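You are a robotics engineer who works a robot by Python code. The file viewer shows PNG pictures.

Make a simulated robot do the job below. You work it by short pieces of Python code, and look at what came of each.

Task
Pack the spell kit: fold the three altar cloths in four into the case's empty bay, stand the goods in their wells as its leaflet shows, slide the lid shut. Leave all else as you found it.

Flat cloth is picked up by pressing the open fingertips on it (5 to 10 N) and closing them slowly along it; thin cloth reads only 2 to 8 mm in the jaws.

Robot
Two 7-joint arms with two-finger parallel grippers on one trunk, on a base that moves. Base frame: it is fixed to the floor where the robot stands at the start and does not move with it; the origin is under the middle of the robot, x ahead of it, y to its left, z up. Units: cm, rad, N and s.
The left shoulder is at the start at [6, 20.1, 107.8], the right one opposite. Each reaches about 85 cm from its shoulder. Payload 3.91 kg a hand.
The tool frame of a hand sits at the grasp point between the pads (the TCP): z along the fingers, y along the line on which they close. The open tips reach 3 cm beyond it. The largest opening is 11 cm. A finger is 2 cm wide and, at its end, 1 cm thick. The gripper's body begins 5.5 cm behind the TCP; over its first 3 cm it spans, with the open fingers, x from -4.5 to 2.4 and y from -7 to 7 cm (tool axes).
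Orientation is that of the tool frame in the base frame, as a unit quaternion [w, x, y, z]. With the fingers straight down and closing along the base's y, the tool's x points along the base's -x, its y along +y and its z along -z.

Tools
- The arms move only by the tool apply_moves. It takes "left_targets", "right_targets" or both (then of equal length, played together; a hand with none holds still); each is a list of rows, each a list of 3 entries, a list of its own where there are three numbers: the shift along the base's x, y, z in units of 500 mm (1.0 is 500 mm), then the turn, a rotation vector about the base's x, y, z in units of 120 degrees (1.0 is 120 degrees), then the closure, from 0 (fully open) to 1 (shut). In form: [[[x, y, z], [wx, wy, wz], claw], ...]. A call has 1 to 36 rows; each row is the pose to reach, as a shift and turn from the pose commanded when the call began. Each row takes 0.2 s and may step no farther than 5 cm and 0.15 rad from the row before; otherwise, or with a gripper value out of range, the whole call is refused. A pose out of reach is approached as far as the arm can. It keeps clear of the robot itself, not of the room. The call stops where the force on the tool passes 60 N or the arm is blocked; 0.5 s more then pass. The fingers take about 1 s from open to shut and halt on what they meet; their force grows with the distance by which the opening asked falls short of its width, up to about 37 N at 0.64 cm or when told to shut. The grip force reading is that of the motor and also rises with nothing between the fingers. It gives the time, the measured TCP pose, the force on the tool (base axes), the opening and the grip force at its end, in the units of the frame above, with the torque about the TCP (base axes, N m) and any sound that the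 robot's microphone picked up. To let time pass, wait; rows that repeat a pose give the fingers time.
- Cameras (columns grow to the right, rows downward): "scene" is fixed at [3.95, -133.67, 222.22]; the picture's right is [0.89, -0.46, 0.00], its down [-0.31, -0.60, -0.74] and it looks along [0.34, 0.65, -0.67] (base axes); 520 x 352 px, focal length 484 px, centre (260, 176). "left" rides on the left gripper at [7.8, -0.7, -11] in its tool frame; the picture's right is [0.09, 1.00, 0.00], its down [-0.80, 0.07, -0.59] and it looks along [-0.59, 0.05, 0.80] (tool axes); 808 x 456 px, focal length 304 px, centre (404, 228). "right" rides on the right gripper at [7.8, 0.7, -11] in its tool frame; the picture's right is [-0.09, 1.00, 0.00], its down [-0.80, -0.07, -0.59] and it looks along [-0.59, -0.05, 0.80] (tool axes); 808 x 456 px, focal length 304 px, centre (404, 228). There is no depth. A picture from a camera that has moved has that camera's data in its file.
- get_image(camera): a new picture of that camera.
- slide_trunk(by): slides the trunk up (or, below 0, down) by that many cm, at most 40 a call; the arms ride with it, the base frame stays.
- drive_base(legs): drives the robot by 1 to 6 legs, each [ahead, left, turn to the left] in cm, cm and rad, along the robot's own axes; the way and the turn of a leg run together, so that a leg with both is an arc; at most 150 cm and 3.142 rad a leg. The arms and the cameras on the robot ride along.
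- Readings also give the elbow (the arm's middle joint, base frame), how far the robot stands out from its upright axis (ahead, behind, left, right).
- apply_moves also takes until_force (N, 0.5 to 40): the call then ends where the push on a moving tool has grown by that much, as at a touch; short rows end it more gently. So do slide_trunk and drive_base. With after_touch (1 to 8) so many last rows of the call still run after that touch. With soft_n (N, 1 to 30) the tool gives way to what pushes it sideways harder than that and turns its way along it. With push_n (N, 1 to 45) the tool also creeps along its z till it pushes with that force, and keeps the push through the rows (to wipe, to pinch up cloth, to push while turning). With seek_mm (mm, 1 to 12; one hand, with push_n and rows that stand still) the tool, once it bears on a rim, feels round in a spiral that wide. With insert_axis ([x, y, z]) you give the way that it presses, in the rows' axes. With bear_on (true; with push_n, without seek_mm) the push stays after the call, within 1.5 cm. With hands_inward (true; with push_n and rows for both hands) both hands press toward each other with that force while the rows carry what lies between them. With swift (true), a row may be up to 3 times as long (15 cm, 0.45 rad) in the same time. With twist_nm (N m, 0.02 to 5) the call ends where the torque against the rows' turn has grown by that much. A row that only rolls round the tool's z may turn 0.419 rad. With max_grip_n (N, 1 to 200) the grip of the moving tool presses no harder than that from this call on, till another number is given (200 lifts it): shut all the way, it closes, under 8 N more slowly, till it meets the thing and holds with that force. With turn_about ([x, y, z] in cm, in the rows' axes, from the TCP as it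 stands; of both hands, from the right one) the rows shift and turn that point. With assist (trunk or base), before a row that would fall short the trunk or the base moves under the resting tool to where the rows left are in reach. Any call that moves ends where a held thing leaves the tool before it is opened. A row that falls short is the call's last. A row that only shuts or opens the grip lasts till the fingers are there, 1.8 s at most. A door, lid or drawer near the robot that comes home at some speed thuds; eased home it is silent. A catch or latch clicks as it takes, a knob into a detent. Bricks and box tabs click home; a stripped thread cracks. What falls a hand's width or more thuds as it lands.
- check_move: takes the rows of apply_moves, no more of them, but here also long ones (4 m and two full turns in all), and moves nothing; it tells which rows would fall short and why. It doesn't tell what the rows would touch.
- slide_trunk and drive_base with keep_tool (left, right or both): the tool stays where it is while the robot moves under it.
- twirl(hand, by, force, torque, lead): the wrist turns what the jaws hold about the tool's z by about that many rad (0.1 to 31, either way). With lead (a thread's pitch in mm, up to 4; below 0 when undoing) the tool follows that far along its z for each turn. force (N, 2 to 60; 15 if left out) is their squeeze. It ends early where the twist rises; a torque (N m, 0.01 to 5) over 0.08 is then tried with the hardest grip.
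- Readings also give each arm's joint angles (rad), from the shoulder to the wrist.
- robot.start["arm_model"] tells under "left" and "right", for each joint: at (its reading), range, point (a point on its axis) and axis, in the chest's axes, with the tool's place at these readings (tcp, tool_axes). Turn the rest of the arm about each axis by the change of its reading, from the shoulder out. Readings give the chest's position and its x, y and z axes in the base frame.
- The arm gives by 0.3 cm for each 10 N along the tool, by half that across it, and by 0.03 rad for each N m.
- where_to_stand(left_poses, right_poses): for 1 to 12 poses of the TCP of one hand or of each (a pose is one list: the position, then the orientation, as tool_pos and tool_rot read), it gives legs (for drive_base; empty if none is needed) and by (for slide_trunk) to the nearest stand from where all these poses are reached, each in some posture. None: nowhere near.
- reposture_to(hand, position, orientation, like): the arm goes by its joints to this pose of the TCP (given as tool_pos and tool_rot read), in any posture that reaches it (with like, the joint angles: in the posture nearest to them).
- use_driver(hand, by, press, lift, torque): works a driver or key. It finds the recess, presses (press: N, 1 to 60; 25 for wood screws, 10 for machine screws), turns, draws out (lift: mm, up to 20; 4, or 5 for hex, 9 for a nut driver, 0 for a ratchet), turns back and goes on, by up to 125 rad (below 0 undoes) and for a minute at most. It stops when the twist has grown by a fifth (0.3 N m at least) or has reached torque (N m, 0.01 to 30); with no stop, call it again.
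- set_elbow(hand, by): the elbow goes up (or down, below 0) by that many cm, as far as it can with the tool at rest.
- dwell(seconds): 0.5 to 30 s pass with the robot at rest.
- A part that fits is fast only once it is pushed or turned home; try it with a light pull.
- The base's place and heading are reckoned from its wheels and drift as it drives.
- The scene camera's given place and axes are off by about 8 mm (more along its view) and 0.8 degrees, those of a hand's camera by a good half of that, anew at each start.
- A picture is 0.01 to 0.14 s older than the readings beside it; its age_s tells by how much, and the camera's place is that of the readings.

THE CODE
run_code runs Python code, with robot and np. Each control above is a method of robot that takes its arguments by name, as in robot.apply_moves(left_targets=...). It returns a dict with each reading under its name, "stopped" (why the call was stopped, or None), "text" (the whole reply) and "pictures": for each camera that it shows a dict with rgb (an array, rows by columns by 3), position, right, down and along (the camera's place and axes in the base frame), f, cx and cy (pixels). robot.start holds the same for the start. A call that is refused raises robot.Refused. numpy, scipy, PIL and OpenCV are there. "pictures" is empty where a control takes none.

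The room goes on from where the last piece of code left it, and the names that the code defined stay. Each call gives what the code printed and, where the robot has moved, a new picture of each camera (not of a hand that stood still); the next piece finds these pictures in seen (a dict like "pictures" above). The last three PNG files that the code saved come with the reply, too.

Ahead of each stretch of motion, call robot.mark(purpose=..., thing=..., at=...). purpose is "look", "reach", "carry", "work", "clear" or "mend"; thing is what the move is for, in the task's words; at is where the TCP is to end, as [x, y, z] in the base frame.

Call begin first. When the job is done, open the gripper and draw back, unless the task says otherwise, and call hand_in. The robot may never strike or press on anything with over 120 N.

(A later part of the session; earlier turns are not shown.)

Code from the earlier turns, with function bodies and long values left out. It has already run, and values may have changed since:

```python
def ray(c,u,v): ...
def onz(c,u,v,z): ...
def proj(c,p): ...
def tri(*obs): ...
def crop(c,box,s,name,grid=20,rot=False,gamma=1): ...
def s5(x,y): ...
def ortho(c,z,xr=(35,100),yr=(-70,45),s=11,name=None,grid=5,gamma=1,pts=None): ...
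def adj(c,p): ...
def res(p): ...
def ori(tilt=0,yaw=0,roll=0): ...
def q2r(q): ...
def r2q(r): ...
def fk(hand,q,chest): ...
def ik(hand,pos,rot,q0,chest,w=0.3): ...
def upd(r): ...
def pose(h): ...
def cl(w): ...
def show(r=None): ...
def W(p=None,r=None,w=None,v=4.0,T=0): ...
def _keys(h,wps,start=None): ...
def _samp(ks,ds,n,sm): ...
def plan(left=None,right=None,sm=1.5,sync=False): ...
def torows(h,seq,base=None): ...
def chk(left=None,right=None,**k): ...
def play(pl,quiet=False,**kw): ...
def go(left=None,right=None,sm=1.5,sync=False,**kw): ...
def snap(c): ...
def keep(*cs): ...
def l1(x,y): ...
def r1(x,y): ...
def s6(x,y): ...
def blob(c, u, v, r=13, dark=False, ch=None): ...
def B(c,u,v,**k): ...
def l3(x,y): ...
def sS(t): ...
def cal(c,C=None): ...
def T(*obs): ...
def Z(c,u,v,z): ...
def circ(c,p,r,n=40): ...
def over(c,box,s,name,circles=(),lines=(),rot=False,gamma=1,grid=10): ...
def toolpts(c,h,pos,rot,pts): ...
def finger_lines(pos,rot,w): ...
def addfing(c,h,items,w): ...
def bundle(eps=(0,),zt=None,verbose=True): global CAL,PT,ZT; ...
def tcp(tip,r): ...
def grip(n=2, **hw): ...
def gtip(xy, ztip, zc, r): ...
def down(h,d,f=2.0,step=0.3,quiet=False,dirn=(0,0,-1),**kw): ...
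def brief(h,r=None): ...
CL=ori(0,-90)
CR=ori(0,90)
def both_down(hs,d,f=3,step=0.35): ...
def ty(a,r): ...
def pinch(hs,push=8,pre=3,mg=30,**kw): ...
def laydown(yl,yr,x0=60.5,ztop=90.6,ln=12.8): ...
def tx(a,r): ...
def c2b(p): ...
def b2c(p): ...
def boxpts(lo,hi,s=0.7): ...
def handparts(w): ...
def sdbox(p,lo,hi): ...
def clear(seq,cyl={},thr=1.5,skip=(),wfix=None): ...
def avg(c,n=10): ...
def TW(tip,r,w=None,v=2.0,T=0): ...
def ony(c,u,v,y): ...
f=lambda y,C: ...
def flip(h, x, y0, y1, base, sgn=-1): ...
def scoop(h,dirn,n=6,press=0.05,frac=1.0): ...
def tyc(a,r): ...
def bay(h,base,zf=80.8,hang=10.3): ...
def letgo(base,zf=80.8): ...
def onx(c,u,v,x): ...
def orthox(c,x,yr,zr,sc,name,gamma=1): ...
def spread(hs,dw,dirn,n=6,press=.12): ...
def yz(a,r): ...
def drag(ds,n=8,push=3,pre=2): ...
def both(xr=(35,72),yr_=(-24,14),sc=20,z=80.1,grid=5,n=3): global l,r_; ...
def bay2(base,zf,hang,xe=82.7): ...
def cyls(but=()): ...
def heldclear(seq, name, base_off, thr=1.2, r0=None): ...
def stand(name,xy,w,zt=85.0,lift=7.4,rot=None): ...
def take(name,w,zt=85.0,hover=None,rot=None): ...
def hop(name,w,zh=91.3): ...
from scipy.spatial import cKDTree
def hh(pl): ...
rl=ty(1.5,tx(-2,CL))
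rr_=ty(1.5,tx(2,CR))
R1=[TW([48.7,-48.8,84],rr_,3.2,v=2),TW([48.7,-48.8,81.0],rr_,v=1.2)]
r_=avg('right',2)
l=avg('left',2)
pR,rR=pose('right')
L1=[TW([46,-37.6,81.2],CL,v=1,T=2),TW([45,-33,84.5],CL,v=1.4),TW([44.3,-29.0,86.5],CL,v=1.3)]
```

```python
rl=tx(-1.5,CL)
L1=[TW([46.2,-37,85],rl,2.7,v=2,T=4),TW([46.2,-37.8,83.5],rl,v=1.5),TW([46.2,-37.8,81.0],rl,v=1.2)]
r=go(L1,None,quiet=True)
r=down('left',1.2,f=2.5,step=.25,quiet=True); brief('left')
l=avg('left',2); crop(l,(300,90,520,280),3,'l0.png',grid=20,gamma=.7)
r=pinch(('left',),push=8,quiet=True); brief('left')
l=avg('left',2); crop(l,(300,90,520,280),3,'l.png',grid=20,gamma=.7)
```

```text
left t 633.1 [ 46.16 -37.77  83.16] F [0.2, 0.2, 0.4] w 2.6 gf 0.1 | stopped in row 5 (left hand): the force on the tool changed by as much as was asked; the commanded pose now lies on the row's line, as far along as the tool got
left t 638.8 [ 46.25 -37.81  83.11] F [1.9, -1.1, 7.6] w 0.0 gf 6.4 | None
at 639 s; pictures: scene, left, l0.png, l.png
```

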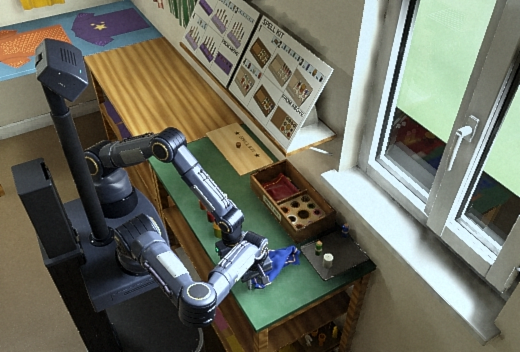

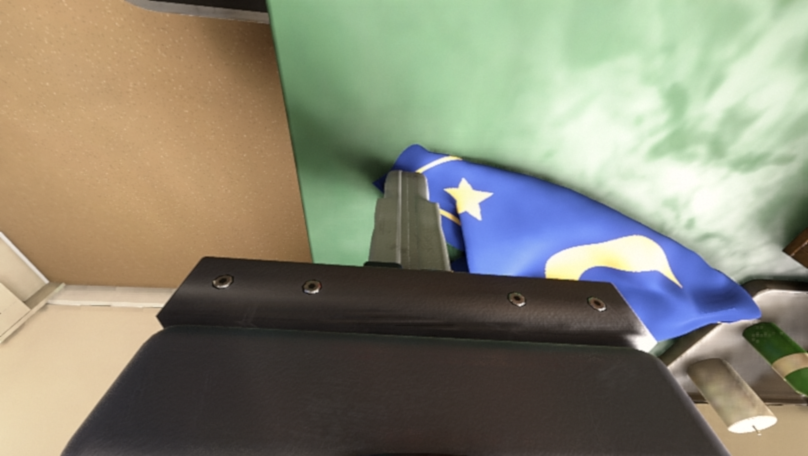

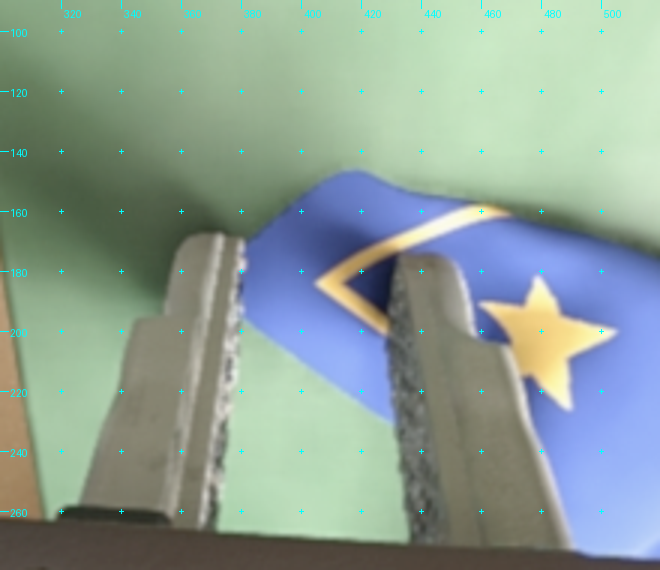

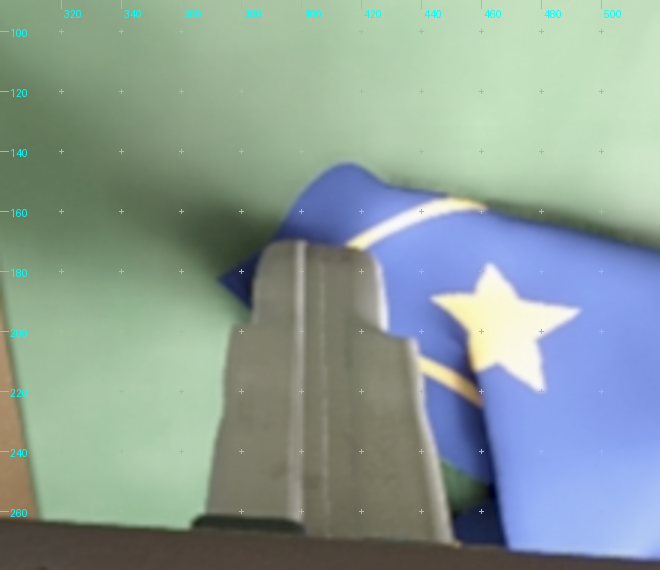

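```python
robot.mark(purpose='mend',thing='blue altar cloth: spread the near edge',at=[46.5,-30.6,83.1])
r=drag({'left':[.3,7.2,0]},n=10,push=3.5,pre=2); brief('left')
pL,rL=pose('left')
r=go([W(pL+[0,0,3.5],rL,v=1.3),W(pL+[1.5,-2,6.5],CL,4.2,v=2)],None,max_grip_n=200)
both((39,66),(-56,-26),26,z=80.3,grid=2)
s=avg('scene',8); crop(s,(205,215,305,315),9,'s.png',gamma=.7,grid=20)
```

```text
left t 641.6 [ 46.47 -30.74  83.12] F [0.2, -4.1, 5.4] w 0.0 gf 6.5 | None
t 643.4 stopped: None
  left [ 47.95 -32.54  89.43] z [-0.    0.01 -1.  ] y [ 1.  0. -0.] F [0.1, 0.2, -0.1] w 4.19 gf 0.1 q [-0.92  1.15 -0.05  1.37 -0.21  0.92 -0.52] elb [35.6, -11.1, 129.2]
  right [ 48.62 -48.95  83.13] z [ 0.02  0.03 -1.  ] y [-1.    0.   -0.02] F [0.1, 0.1, -0.1] w 3.1 gf 0.0 q [ 1.38  1.1   1.26  2.   -1.54  1.26 -0.99] elb [22.9, -65.89, 112.1]
  > left joints allow a turn about the tool's z of: [2.967, -4.189]
  > robot x, y, heading: [11.27, -13.14, 0.006]
  > chest position: [11.19, -12.97, 107.75]
  > stops so far: 1
at 643 s; pictures: scene, left, ab.png, s.png
```

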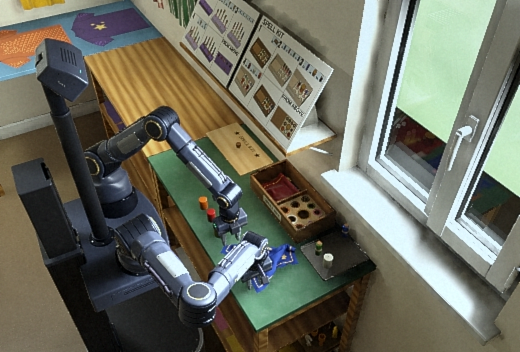

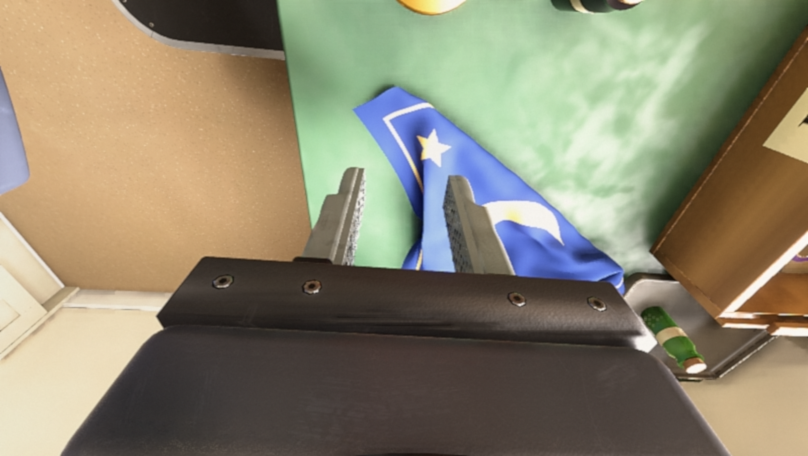

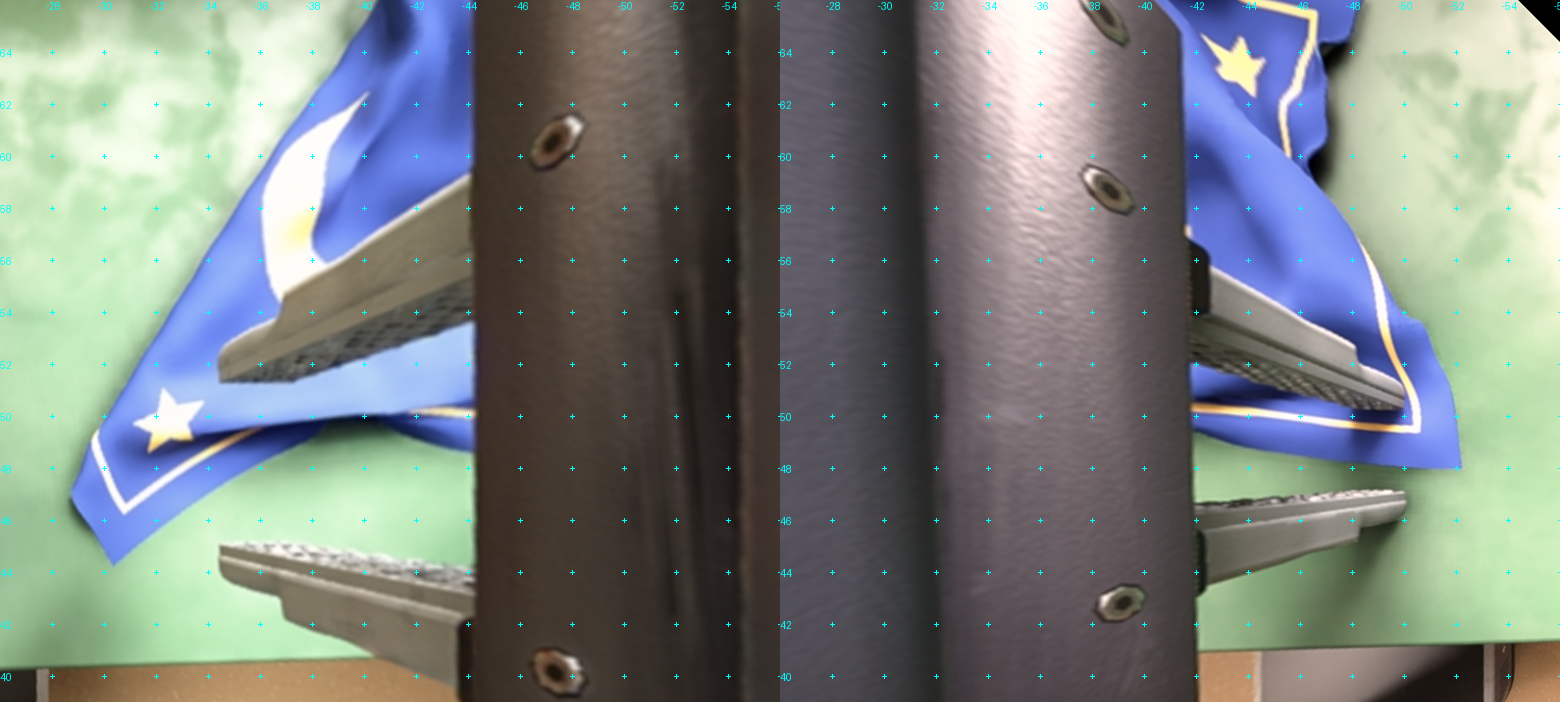

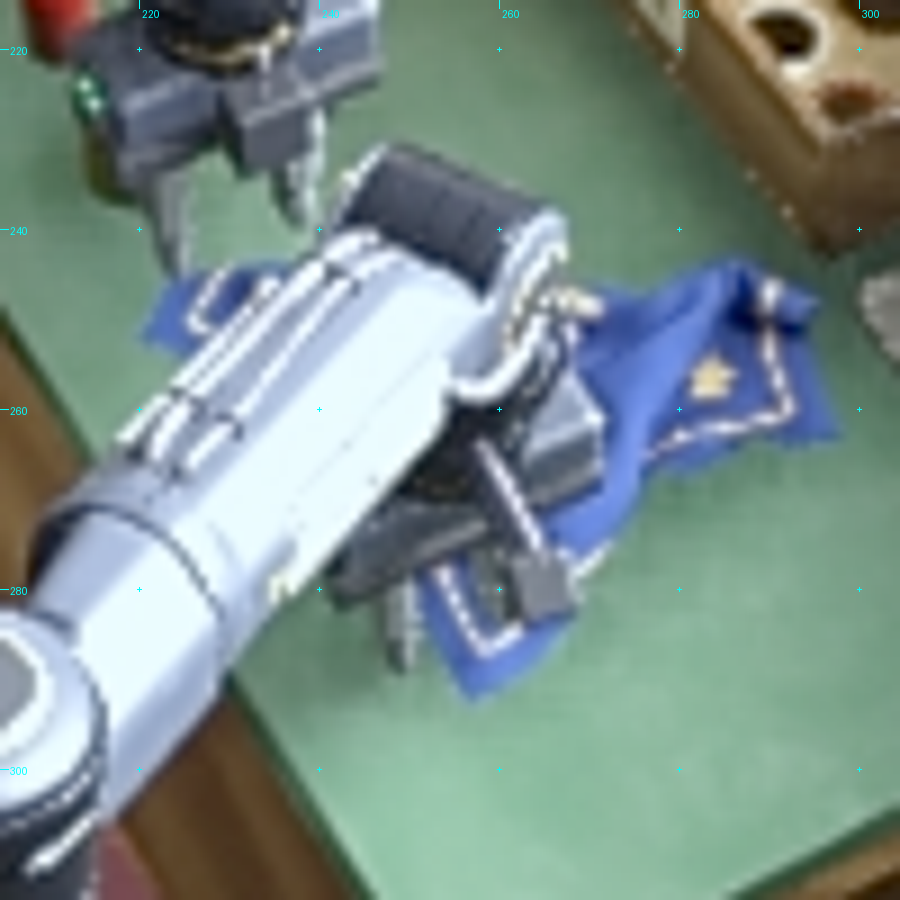

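```python
robot.mark(purpose='mend',thing='blue altar cloth: pinch the right corner',at=[50,-48.95,83.1])
r_=avg('right',2); crop(r_,(280,90,500,280),3,'r0.png',grid=20,gamma=.7)
r=scoop('right',(1,0,0),n=5,press=.16); brief('right')
r_=avg('right',2); crop(r_,(280,90,500,280),3,'r.png',grid=20,gamma=.7)
```

```text
right t 646.2 [ 50.   -48.85  83.13] F [-3.0, 0.6, 6.5] w 0.15 gf 36.5 | None
at 646 s; pictures: scene, right, r0.png, r.png
```

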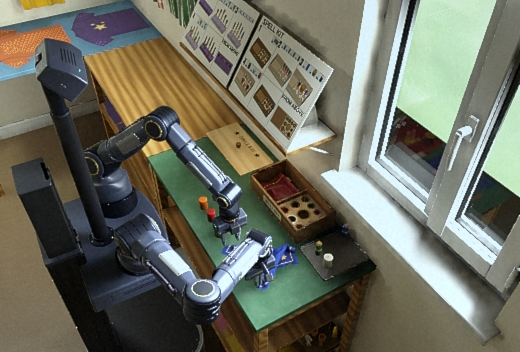

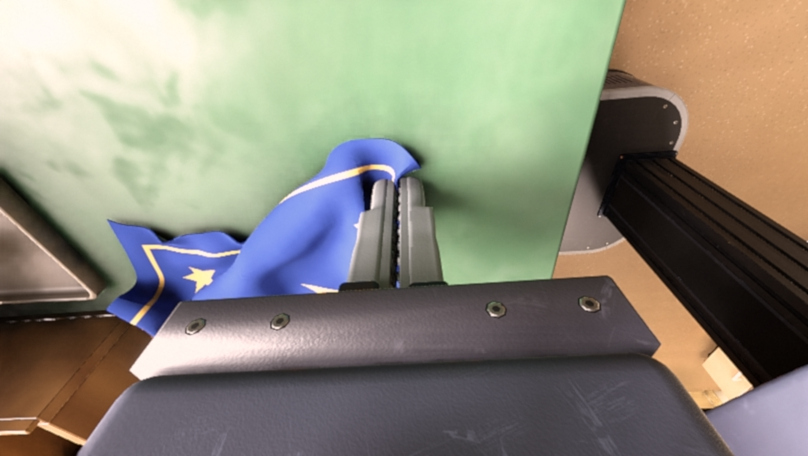

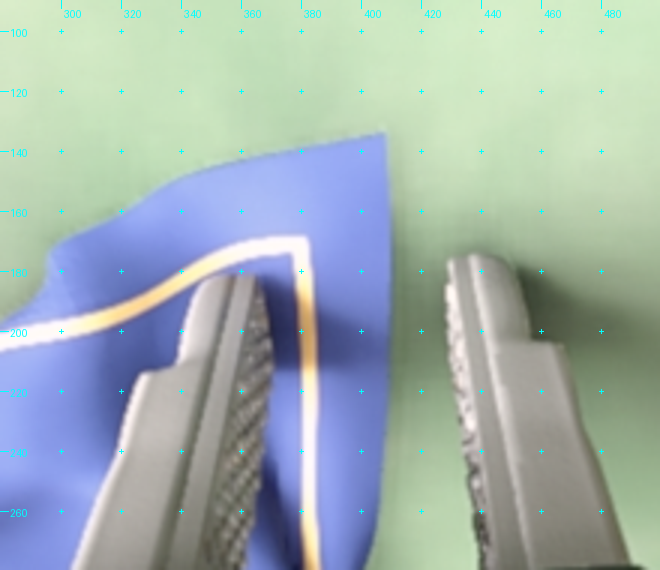

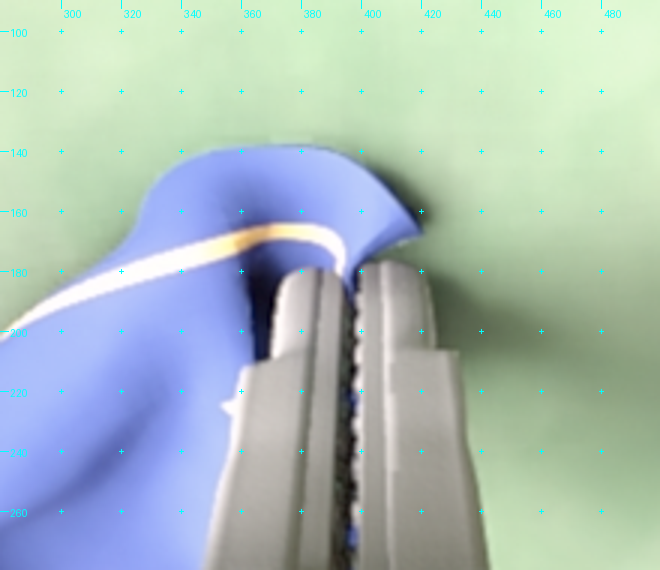

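```python
l=avg('left',3); ortho(cal(l),80.2,(41,55),(-40,-26),55,'a.png',grid=1)
```

```text
at 646 s; pictures: a.png
```

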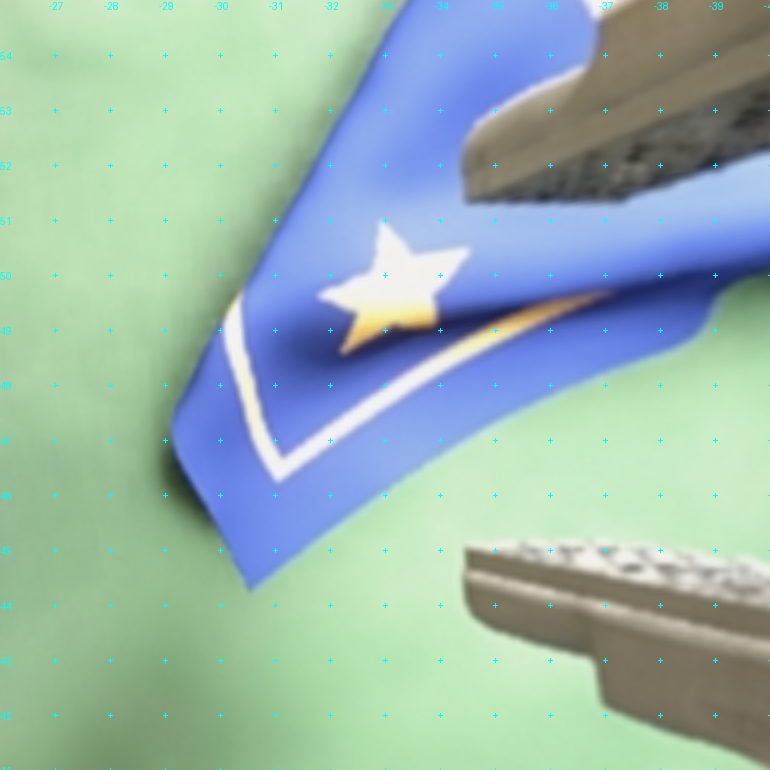

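```python
n_=np.array([np.cos(np.radians(35)),np.sin(np.radians(35)),0]); rl=yz(35,ty(2,CL))
L1=[TW([46.5,-32.65,84],rl,3.0,v=2),TW([46.5,-32.65,81.0],rl,v=1.2)]
print(clear(plan(L1)['left'],cyls(),thr=3,skip=('table',)))
robot.mark(purpose='mend',thing='blue altar cloth: pinch the left corner',at=[47.6,-31.9,83.1])
r=go(L1,None,quiet=True)
r=down('left',1.2,f=2.5,step=.25,quiet=True); brief('left')
l=avg('left',2); crop(l,(300,90,520,280),3,'l0.png',grid=20,gamma=.7)
r=scoop('left',n_,n=5,press=.16); brief('left')
l=avg('left',2); crop(l,(300,90,520,280),3,'l.png',grid=20,gamma=.7)
```

```text
{}
left t 650.1 [ 46.42 -32.77  83.08] F [0.0, 0.0, 0.3] w 2.98 gf 0.0 | stopped in row 5 (left hand): the force on the tool changed by as much as was asked; the commanded pose now lies on the row's line, as far along as the tool got
left t 652.5 [ 47.46 -32.05  83.09] F [-2.2, -2.0, 4.2] w 0.15 gf 37.5 | None
at 652 s; pictures: scene, left, l0.png, l.png
```

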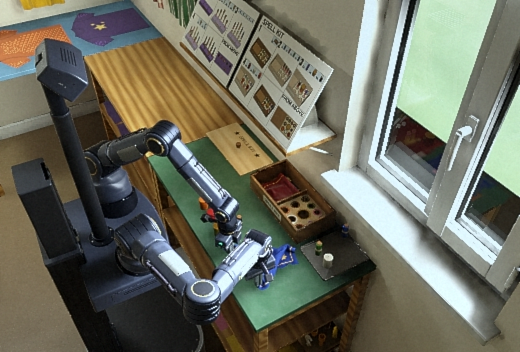

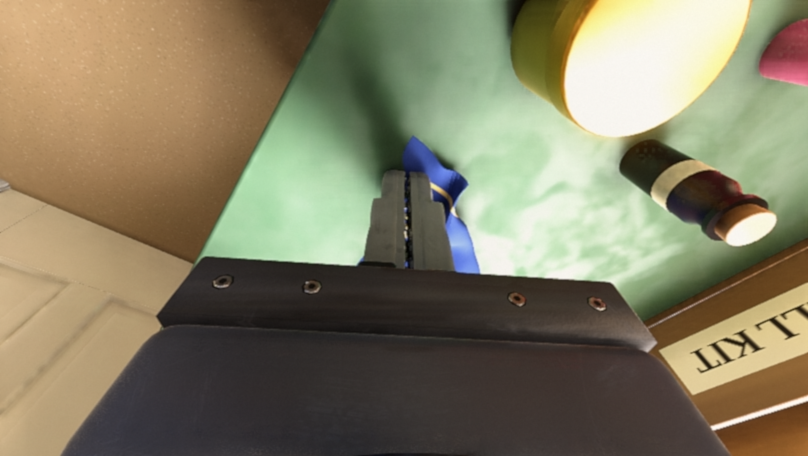

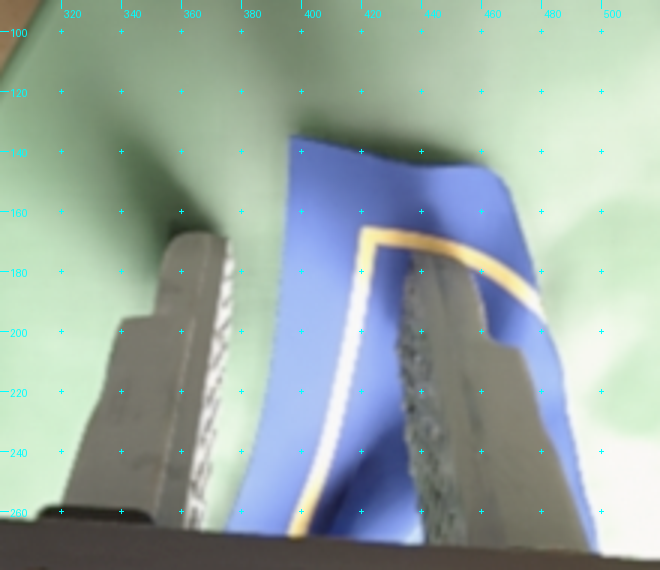

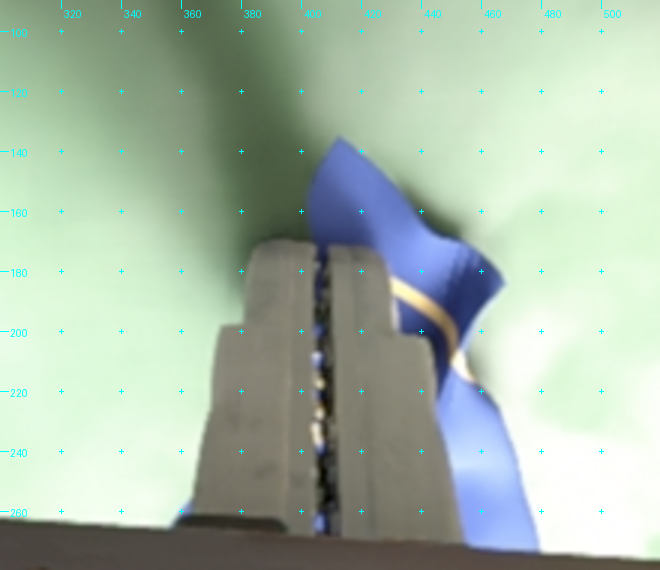

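```python
pL,rL=pose('left'); pR,rR=pose('right')
L1=[W(pL+[0,0,.6],rL,T=2),W([48.5,-32.5,89],yz(15,CL),v=1.5),W([50.5,-34,97],CL,v=1.8)]
R1=[W(pR+[0,0,.6],rR,T=2),W([50,-50,89],CR,v=1.5),W([50.5,-52.2,97],CR,v=1.8)]
robot.mark(purpose='mend',thing='blue altar cloth: lift by two corners to hang it open',at=[51,-52.6,108.5])
r=go(L1,R1,sync=True)
s=avg('scene',8); crop(s,(205,195,315,315),8,'s.png',gamma=.7,grid=20)
```

```text
t 655.3 stopped: None
  left [ 50.62 -33.95  96.86] z [ 0.01 -0.   -1.  ] y [1.   0.   0.01] F [-0.2, -2.3, 1.1] w 0.15 gf 37.4 q [-0.91  1.09 -0.02  1.2  -0.22  1.13 -0.55] elb [35.4, -9.59, 130.6]
  right [ 50.58 -52.11  96.95] z [-0.  0. -1.] y [-1. -0.  0.] F [-0.1, 2.6, -0.5] w 0.15 gf 36.6 q [ 1.39  0.86  1.52  1.83 -1.21  1.49 -1.17] elb [21.7, -64.1, 120.0]
  > left joints allow a turn about the tool's z of: [2.793, -4.189]
  > right joints allow a turn about the tool's z of: [4.538, -1.92]
  > robot x, y, heading: [11.27, -13.14, 0.006]
  > chest position: [11.2, -12.97, 107.78]
  > stops so far: 1
at 655 s; pictures: scene, right, left, s.png
```

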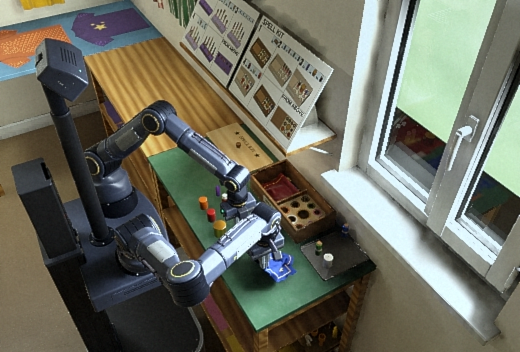

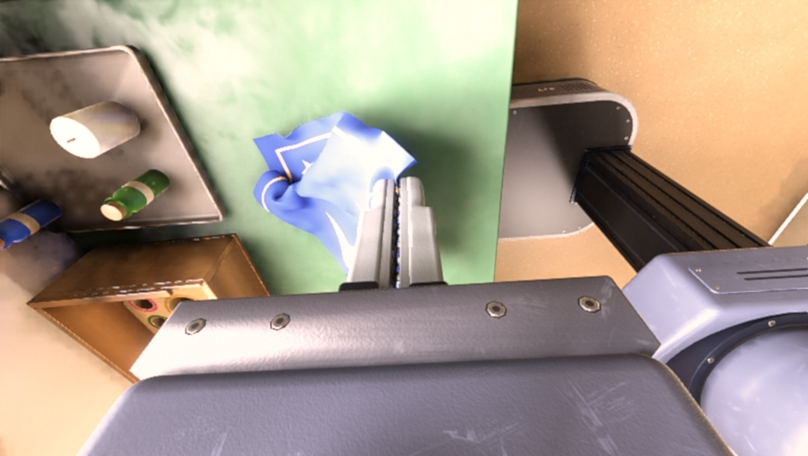

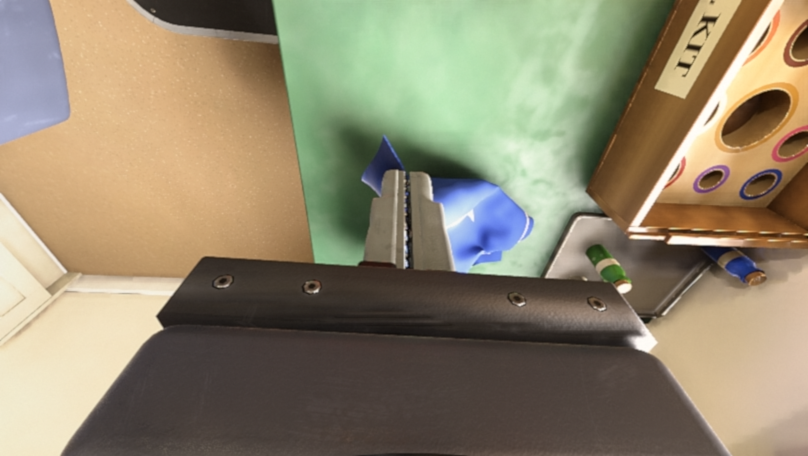

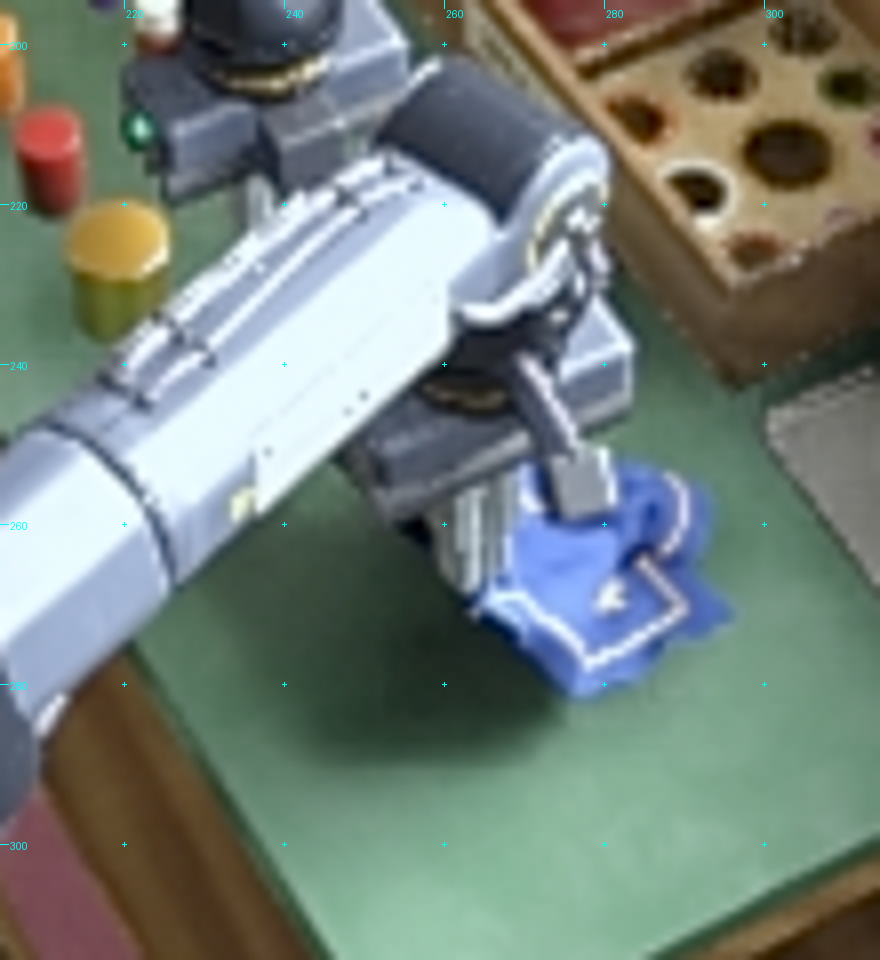

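```python
L1=[W([51.5,-34.2,102],CL,v=1.6),W([52,-34.3,108.5],CL,v=1.6)]
R1=[W([51.5,-52.0,102],CR,v=1.6),W([52,-52.1,108.5],CR,v=1.6)]
chk(left=L1,right=R1,sync=True)
r=go(L1,R1,sync=True)
s=avg('scene',10); crop(s,(215,205,305,305),10,'s.png',gamma=.6,grid=20)
l=avg('left',3); r_=avg('right',3)
crop(l,(320,40,500,260),4,'l.png',grid=20,gamma=.7); crop(r_,(300,40,480,260),4,'r.png',grid=20,gamma=.7)
```

```text
9 rows: every row is in reach
t 657.7 stopped: None
  left [ 52.01 -34.26 108.46] z [-0.  0. -1.] y [ 1.  0. -0.] F [-0.2, -0.3, 1.4] w 0.15 gf 37.4 q [-0.93  1.03 -0.01  0.93 -0.2   1.47 -0.6 ] elb [34.4, -8.4, 132.2]
  right [ 52.02 -52.17 108.56] z [-0. -0. -1.] y [-1.  0.  0.] F [0.1, 0.9, -0.5] w 0.15 gf 37.5 q [ 1.31  0.7   1.66  1.61 -1.04  1.72 -1.25] elb [22.6, -61.6, 124.7]
  > left joints allow a turn about the tool's z of: [2.618, -4.014]
  > right joints allow a turn about the tool's z of: [4.538, -1.745]
  > robot x, y, heading: [11.27, -13.14, 0.006]
  > chest position: [11.21, -12.97, 107.79]
  > stops so far: 1
at 658 s; pictures: scene, right, left, s.png, l.png, r.png
```

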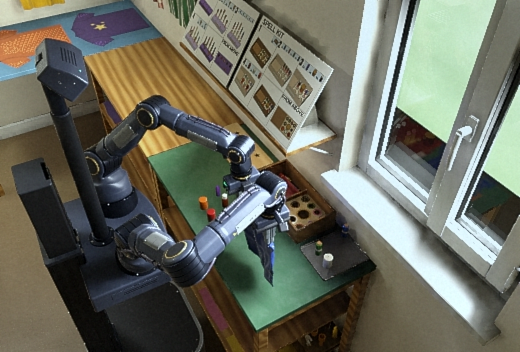

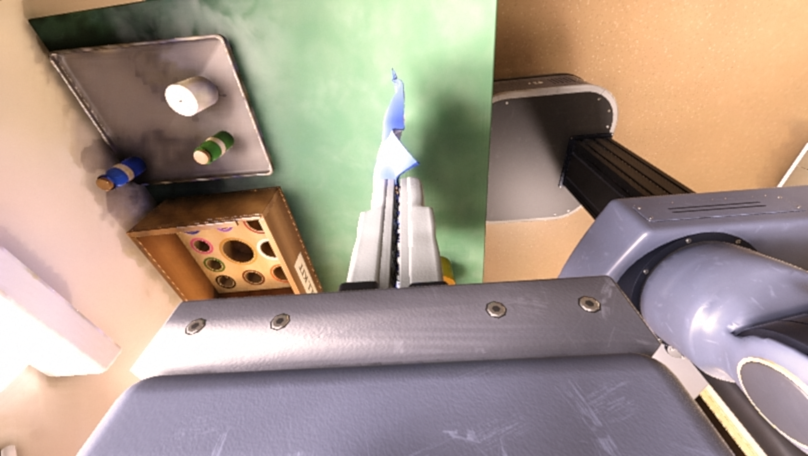

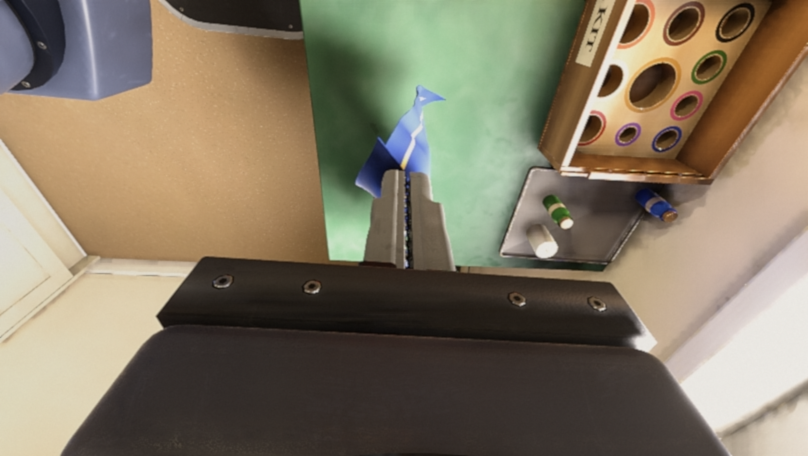

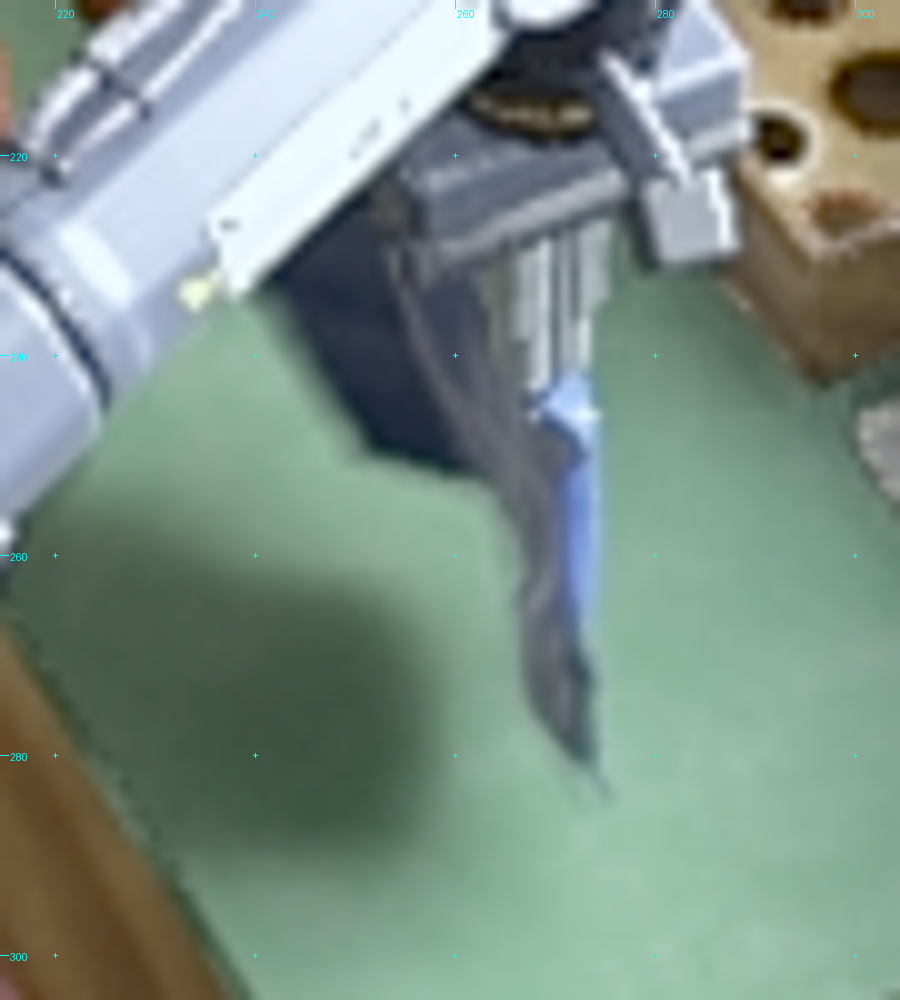

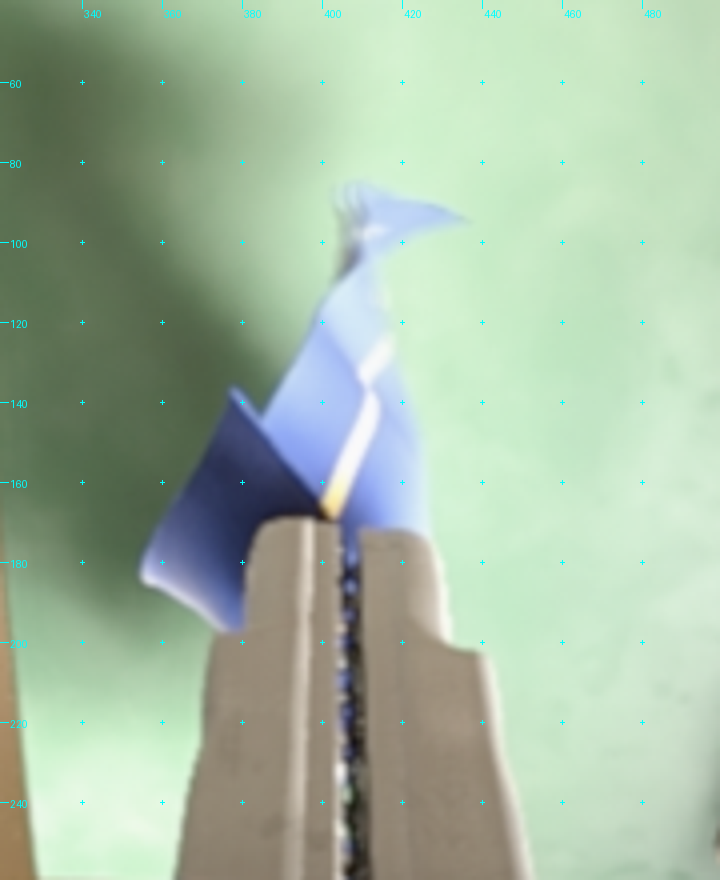

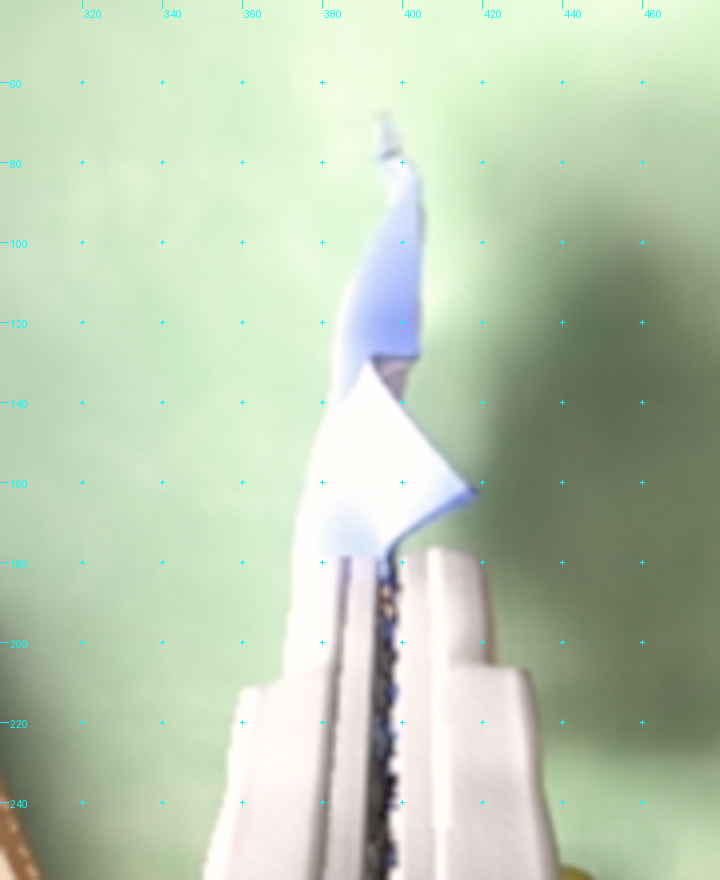

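```python
l=avg('left',6); r_=avg('right',6); s=avg('scene',10); LB3,RB3=l,r_
crop(l,(370,60,470,160),7,'l.png',grid=20,gamma=.9); crop(s,(235,225,290,295),12,'s.png',gamma=.6,grid=10)
print(T((s,275,284),(r_,395,68)))
for uv in [(275,284),(273,281),(266,272),(263,253),(251,250),(241,233)]: print(uv,onx(s,*uv,52.3))
yl,yr=-34.3,-52.1
prof=[(64.3,105.5,26,2),(64.3,102,32,1.5),(58,95.3,32,1.6),(50.5,87.5,31,1.6),(45,82.3,28,1.5),(42.6,81.2,24,1.3)]
L=[TW([x,yl,z],ty(a,CL),v=v) for x,z,a,v in prof]; Rr=[TW([x,yr,z],ty(a,CR),v=v) for x,z,a,v in prof]
chk(left=L,right=Rr,sync=True); pl=plan(L,Rr,sync=True); print(clear(pl['left'],cyls(),thr=3,skip=('table',)),hh(pl))
```

```text
(array([ 52.51, -55.49,  86.43]), [0.38, 0.38])
(275, 284) [ 52.3  -56.53  87.82]
(273, 281) [ 52.3  -55.22  87.83]
(266, 272) [ 52.3  -50.53  87.02]
(263, 253) [ 52.3  -48.29  94.82]
(251, 250) [ 52.3  -39.77  86.72]
(241, 233) [ 52.3  -32.13  87.89]
29 rows: every row is in reach
{} 8.8
at 662 s; pictures: scene, l.png, s.png
```

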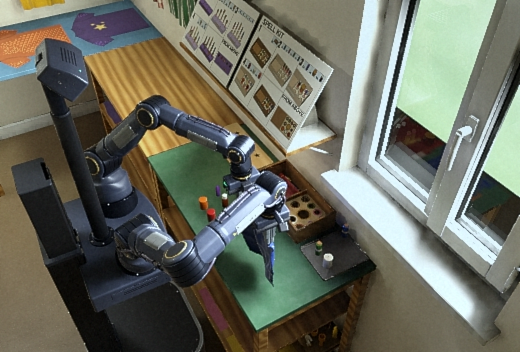

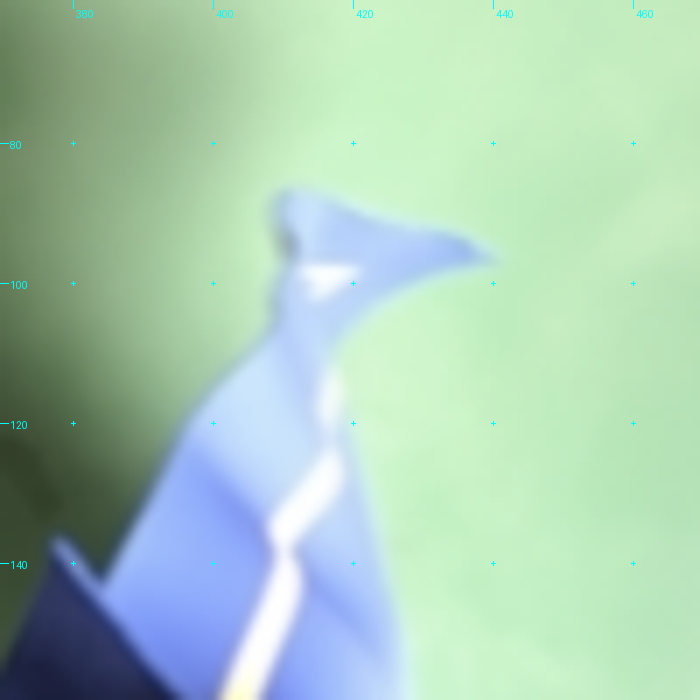

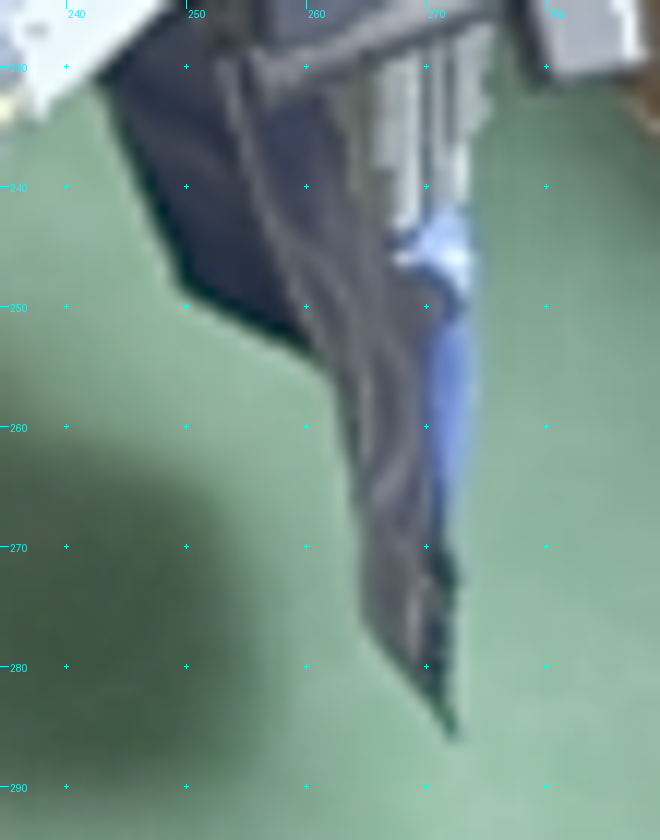

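```python
prof=[(65.8,104,27,1.8),(65.8,100.5,32,1.3),(59,94,32,1.6),(51,86.8,31,1.6),(45,82.2,28,1.5),(42,81.2,24,1.3)]
L=[TW([x,yl,z],ty(a,CL),v=v) for x,z,a,v in prof]; Rr=[TW([x,yr,z],ty(a,CR),v=v) for x,z,a,v in prof]
chk(left=L,right=Rr,sync=True); pl=plan(L,Rr,sync=True); print(clear(pl['left'],cyls(),thr=3,skip=('table',)))
```

```text
32 rows: every row is in reach
{('body', 'shelf'): (2.28, 7)}
at 663 s; pictures: scene
```

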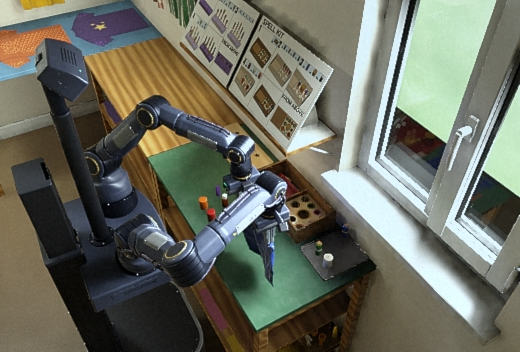

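```python
robot.mark(purpose='mend',thing='blue altar cloth: lay it flat again',at=[40.8,yr,83.9])
r=go(L,Rr,sync=True)
both((36,72),(-60,-26),22,z=80.1,grid=2)
s=avg('scene',8); ortho(cal(s),80.1,(36,72),(-62,-26),24,'c.png',grid=2)
```

```text
t 669.9 stopped: None
  left [ 40.72 -34.28  83.95] z [ 0.41  0.   -0.91] y [0.91 0.   0.41] F [0.8, -0.2, 0.4] w 0.15 gf 37.2 q [-1.4   1.26 -0.28  1.64 -0.5   0.51  0.11] elb [22.4, -19.0, 128.2]
  right [ 40.7  -52.09  83.92] z [ 0.41 -0.   -0.91] y [-0.91 -0.   -0.41] F [-0.3, 0.2, 0.0] w 0.15 gf 36.7 q [ 1.96  1.08  1.38  2.36 -1.92  0.85 -1.01] elb [5.7, -64.2, 113.4]
  > left joints allow a turn about the tool's z of: [3.491, -0.524]
  > right joints allow a turn about the tool's z of: [4.363, -3.142]
  > robot x, y, heading: [11.27, -13.14, 0.006]
  > chest position: [11.08, -12.99, 107.66]
  > stops so far: 1
at 670 s; pictures: scene, right, left, ab.png, c.png
```

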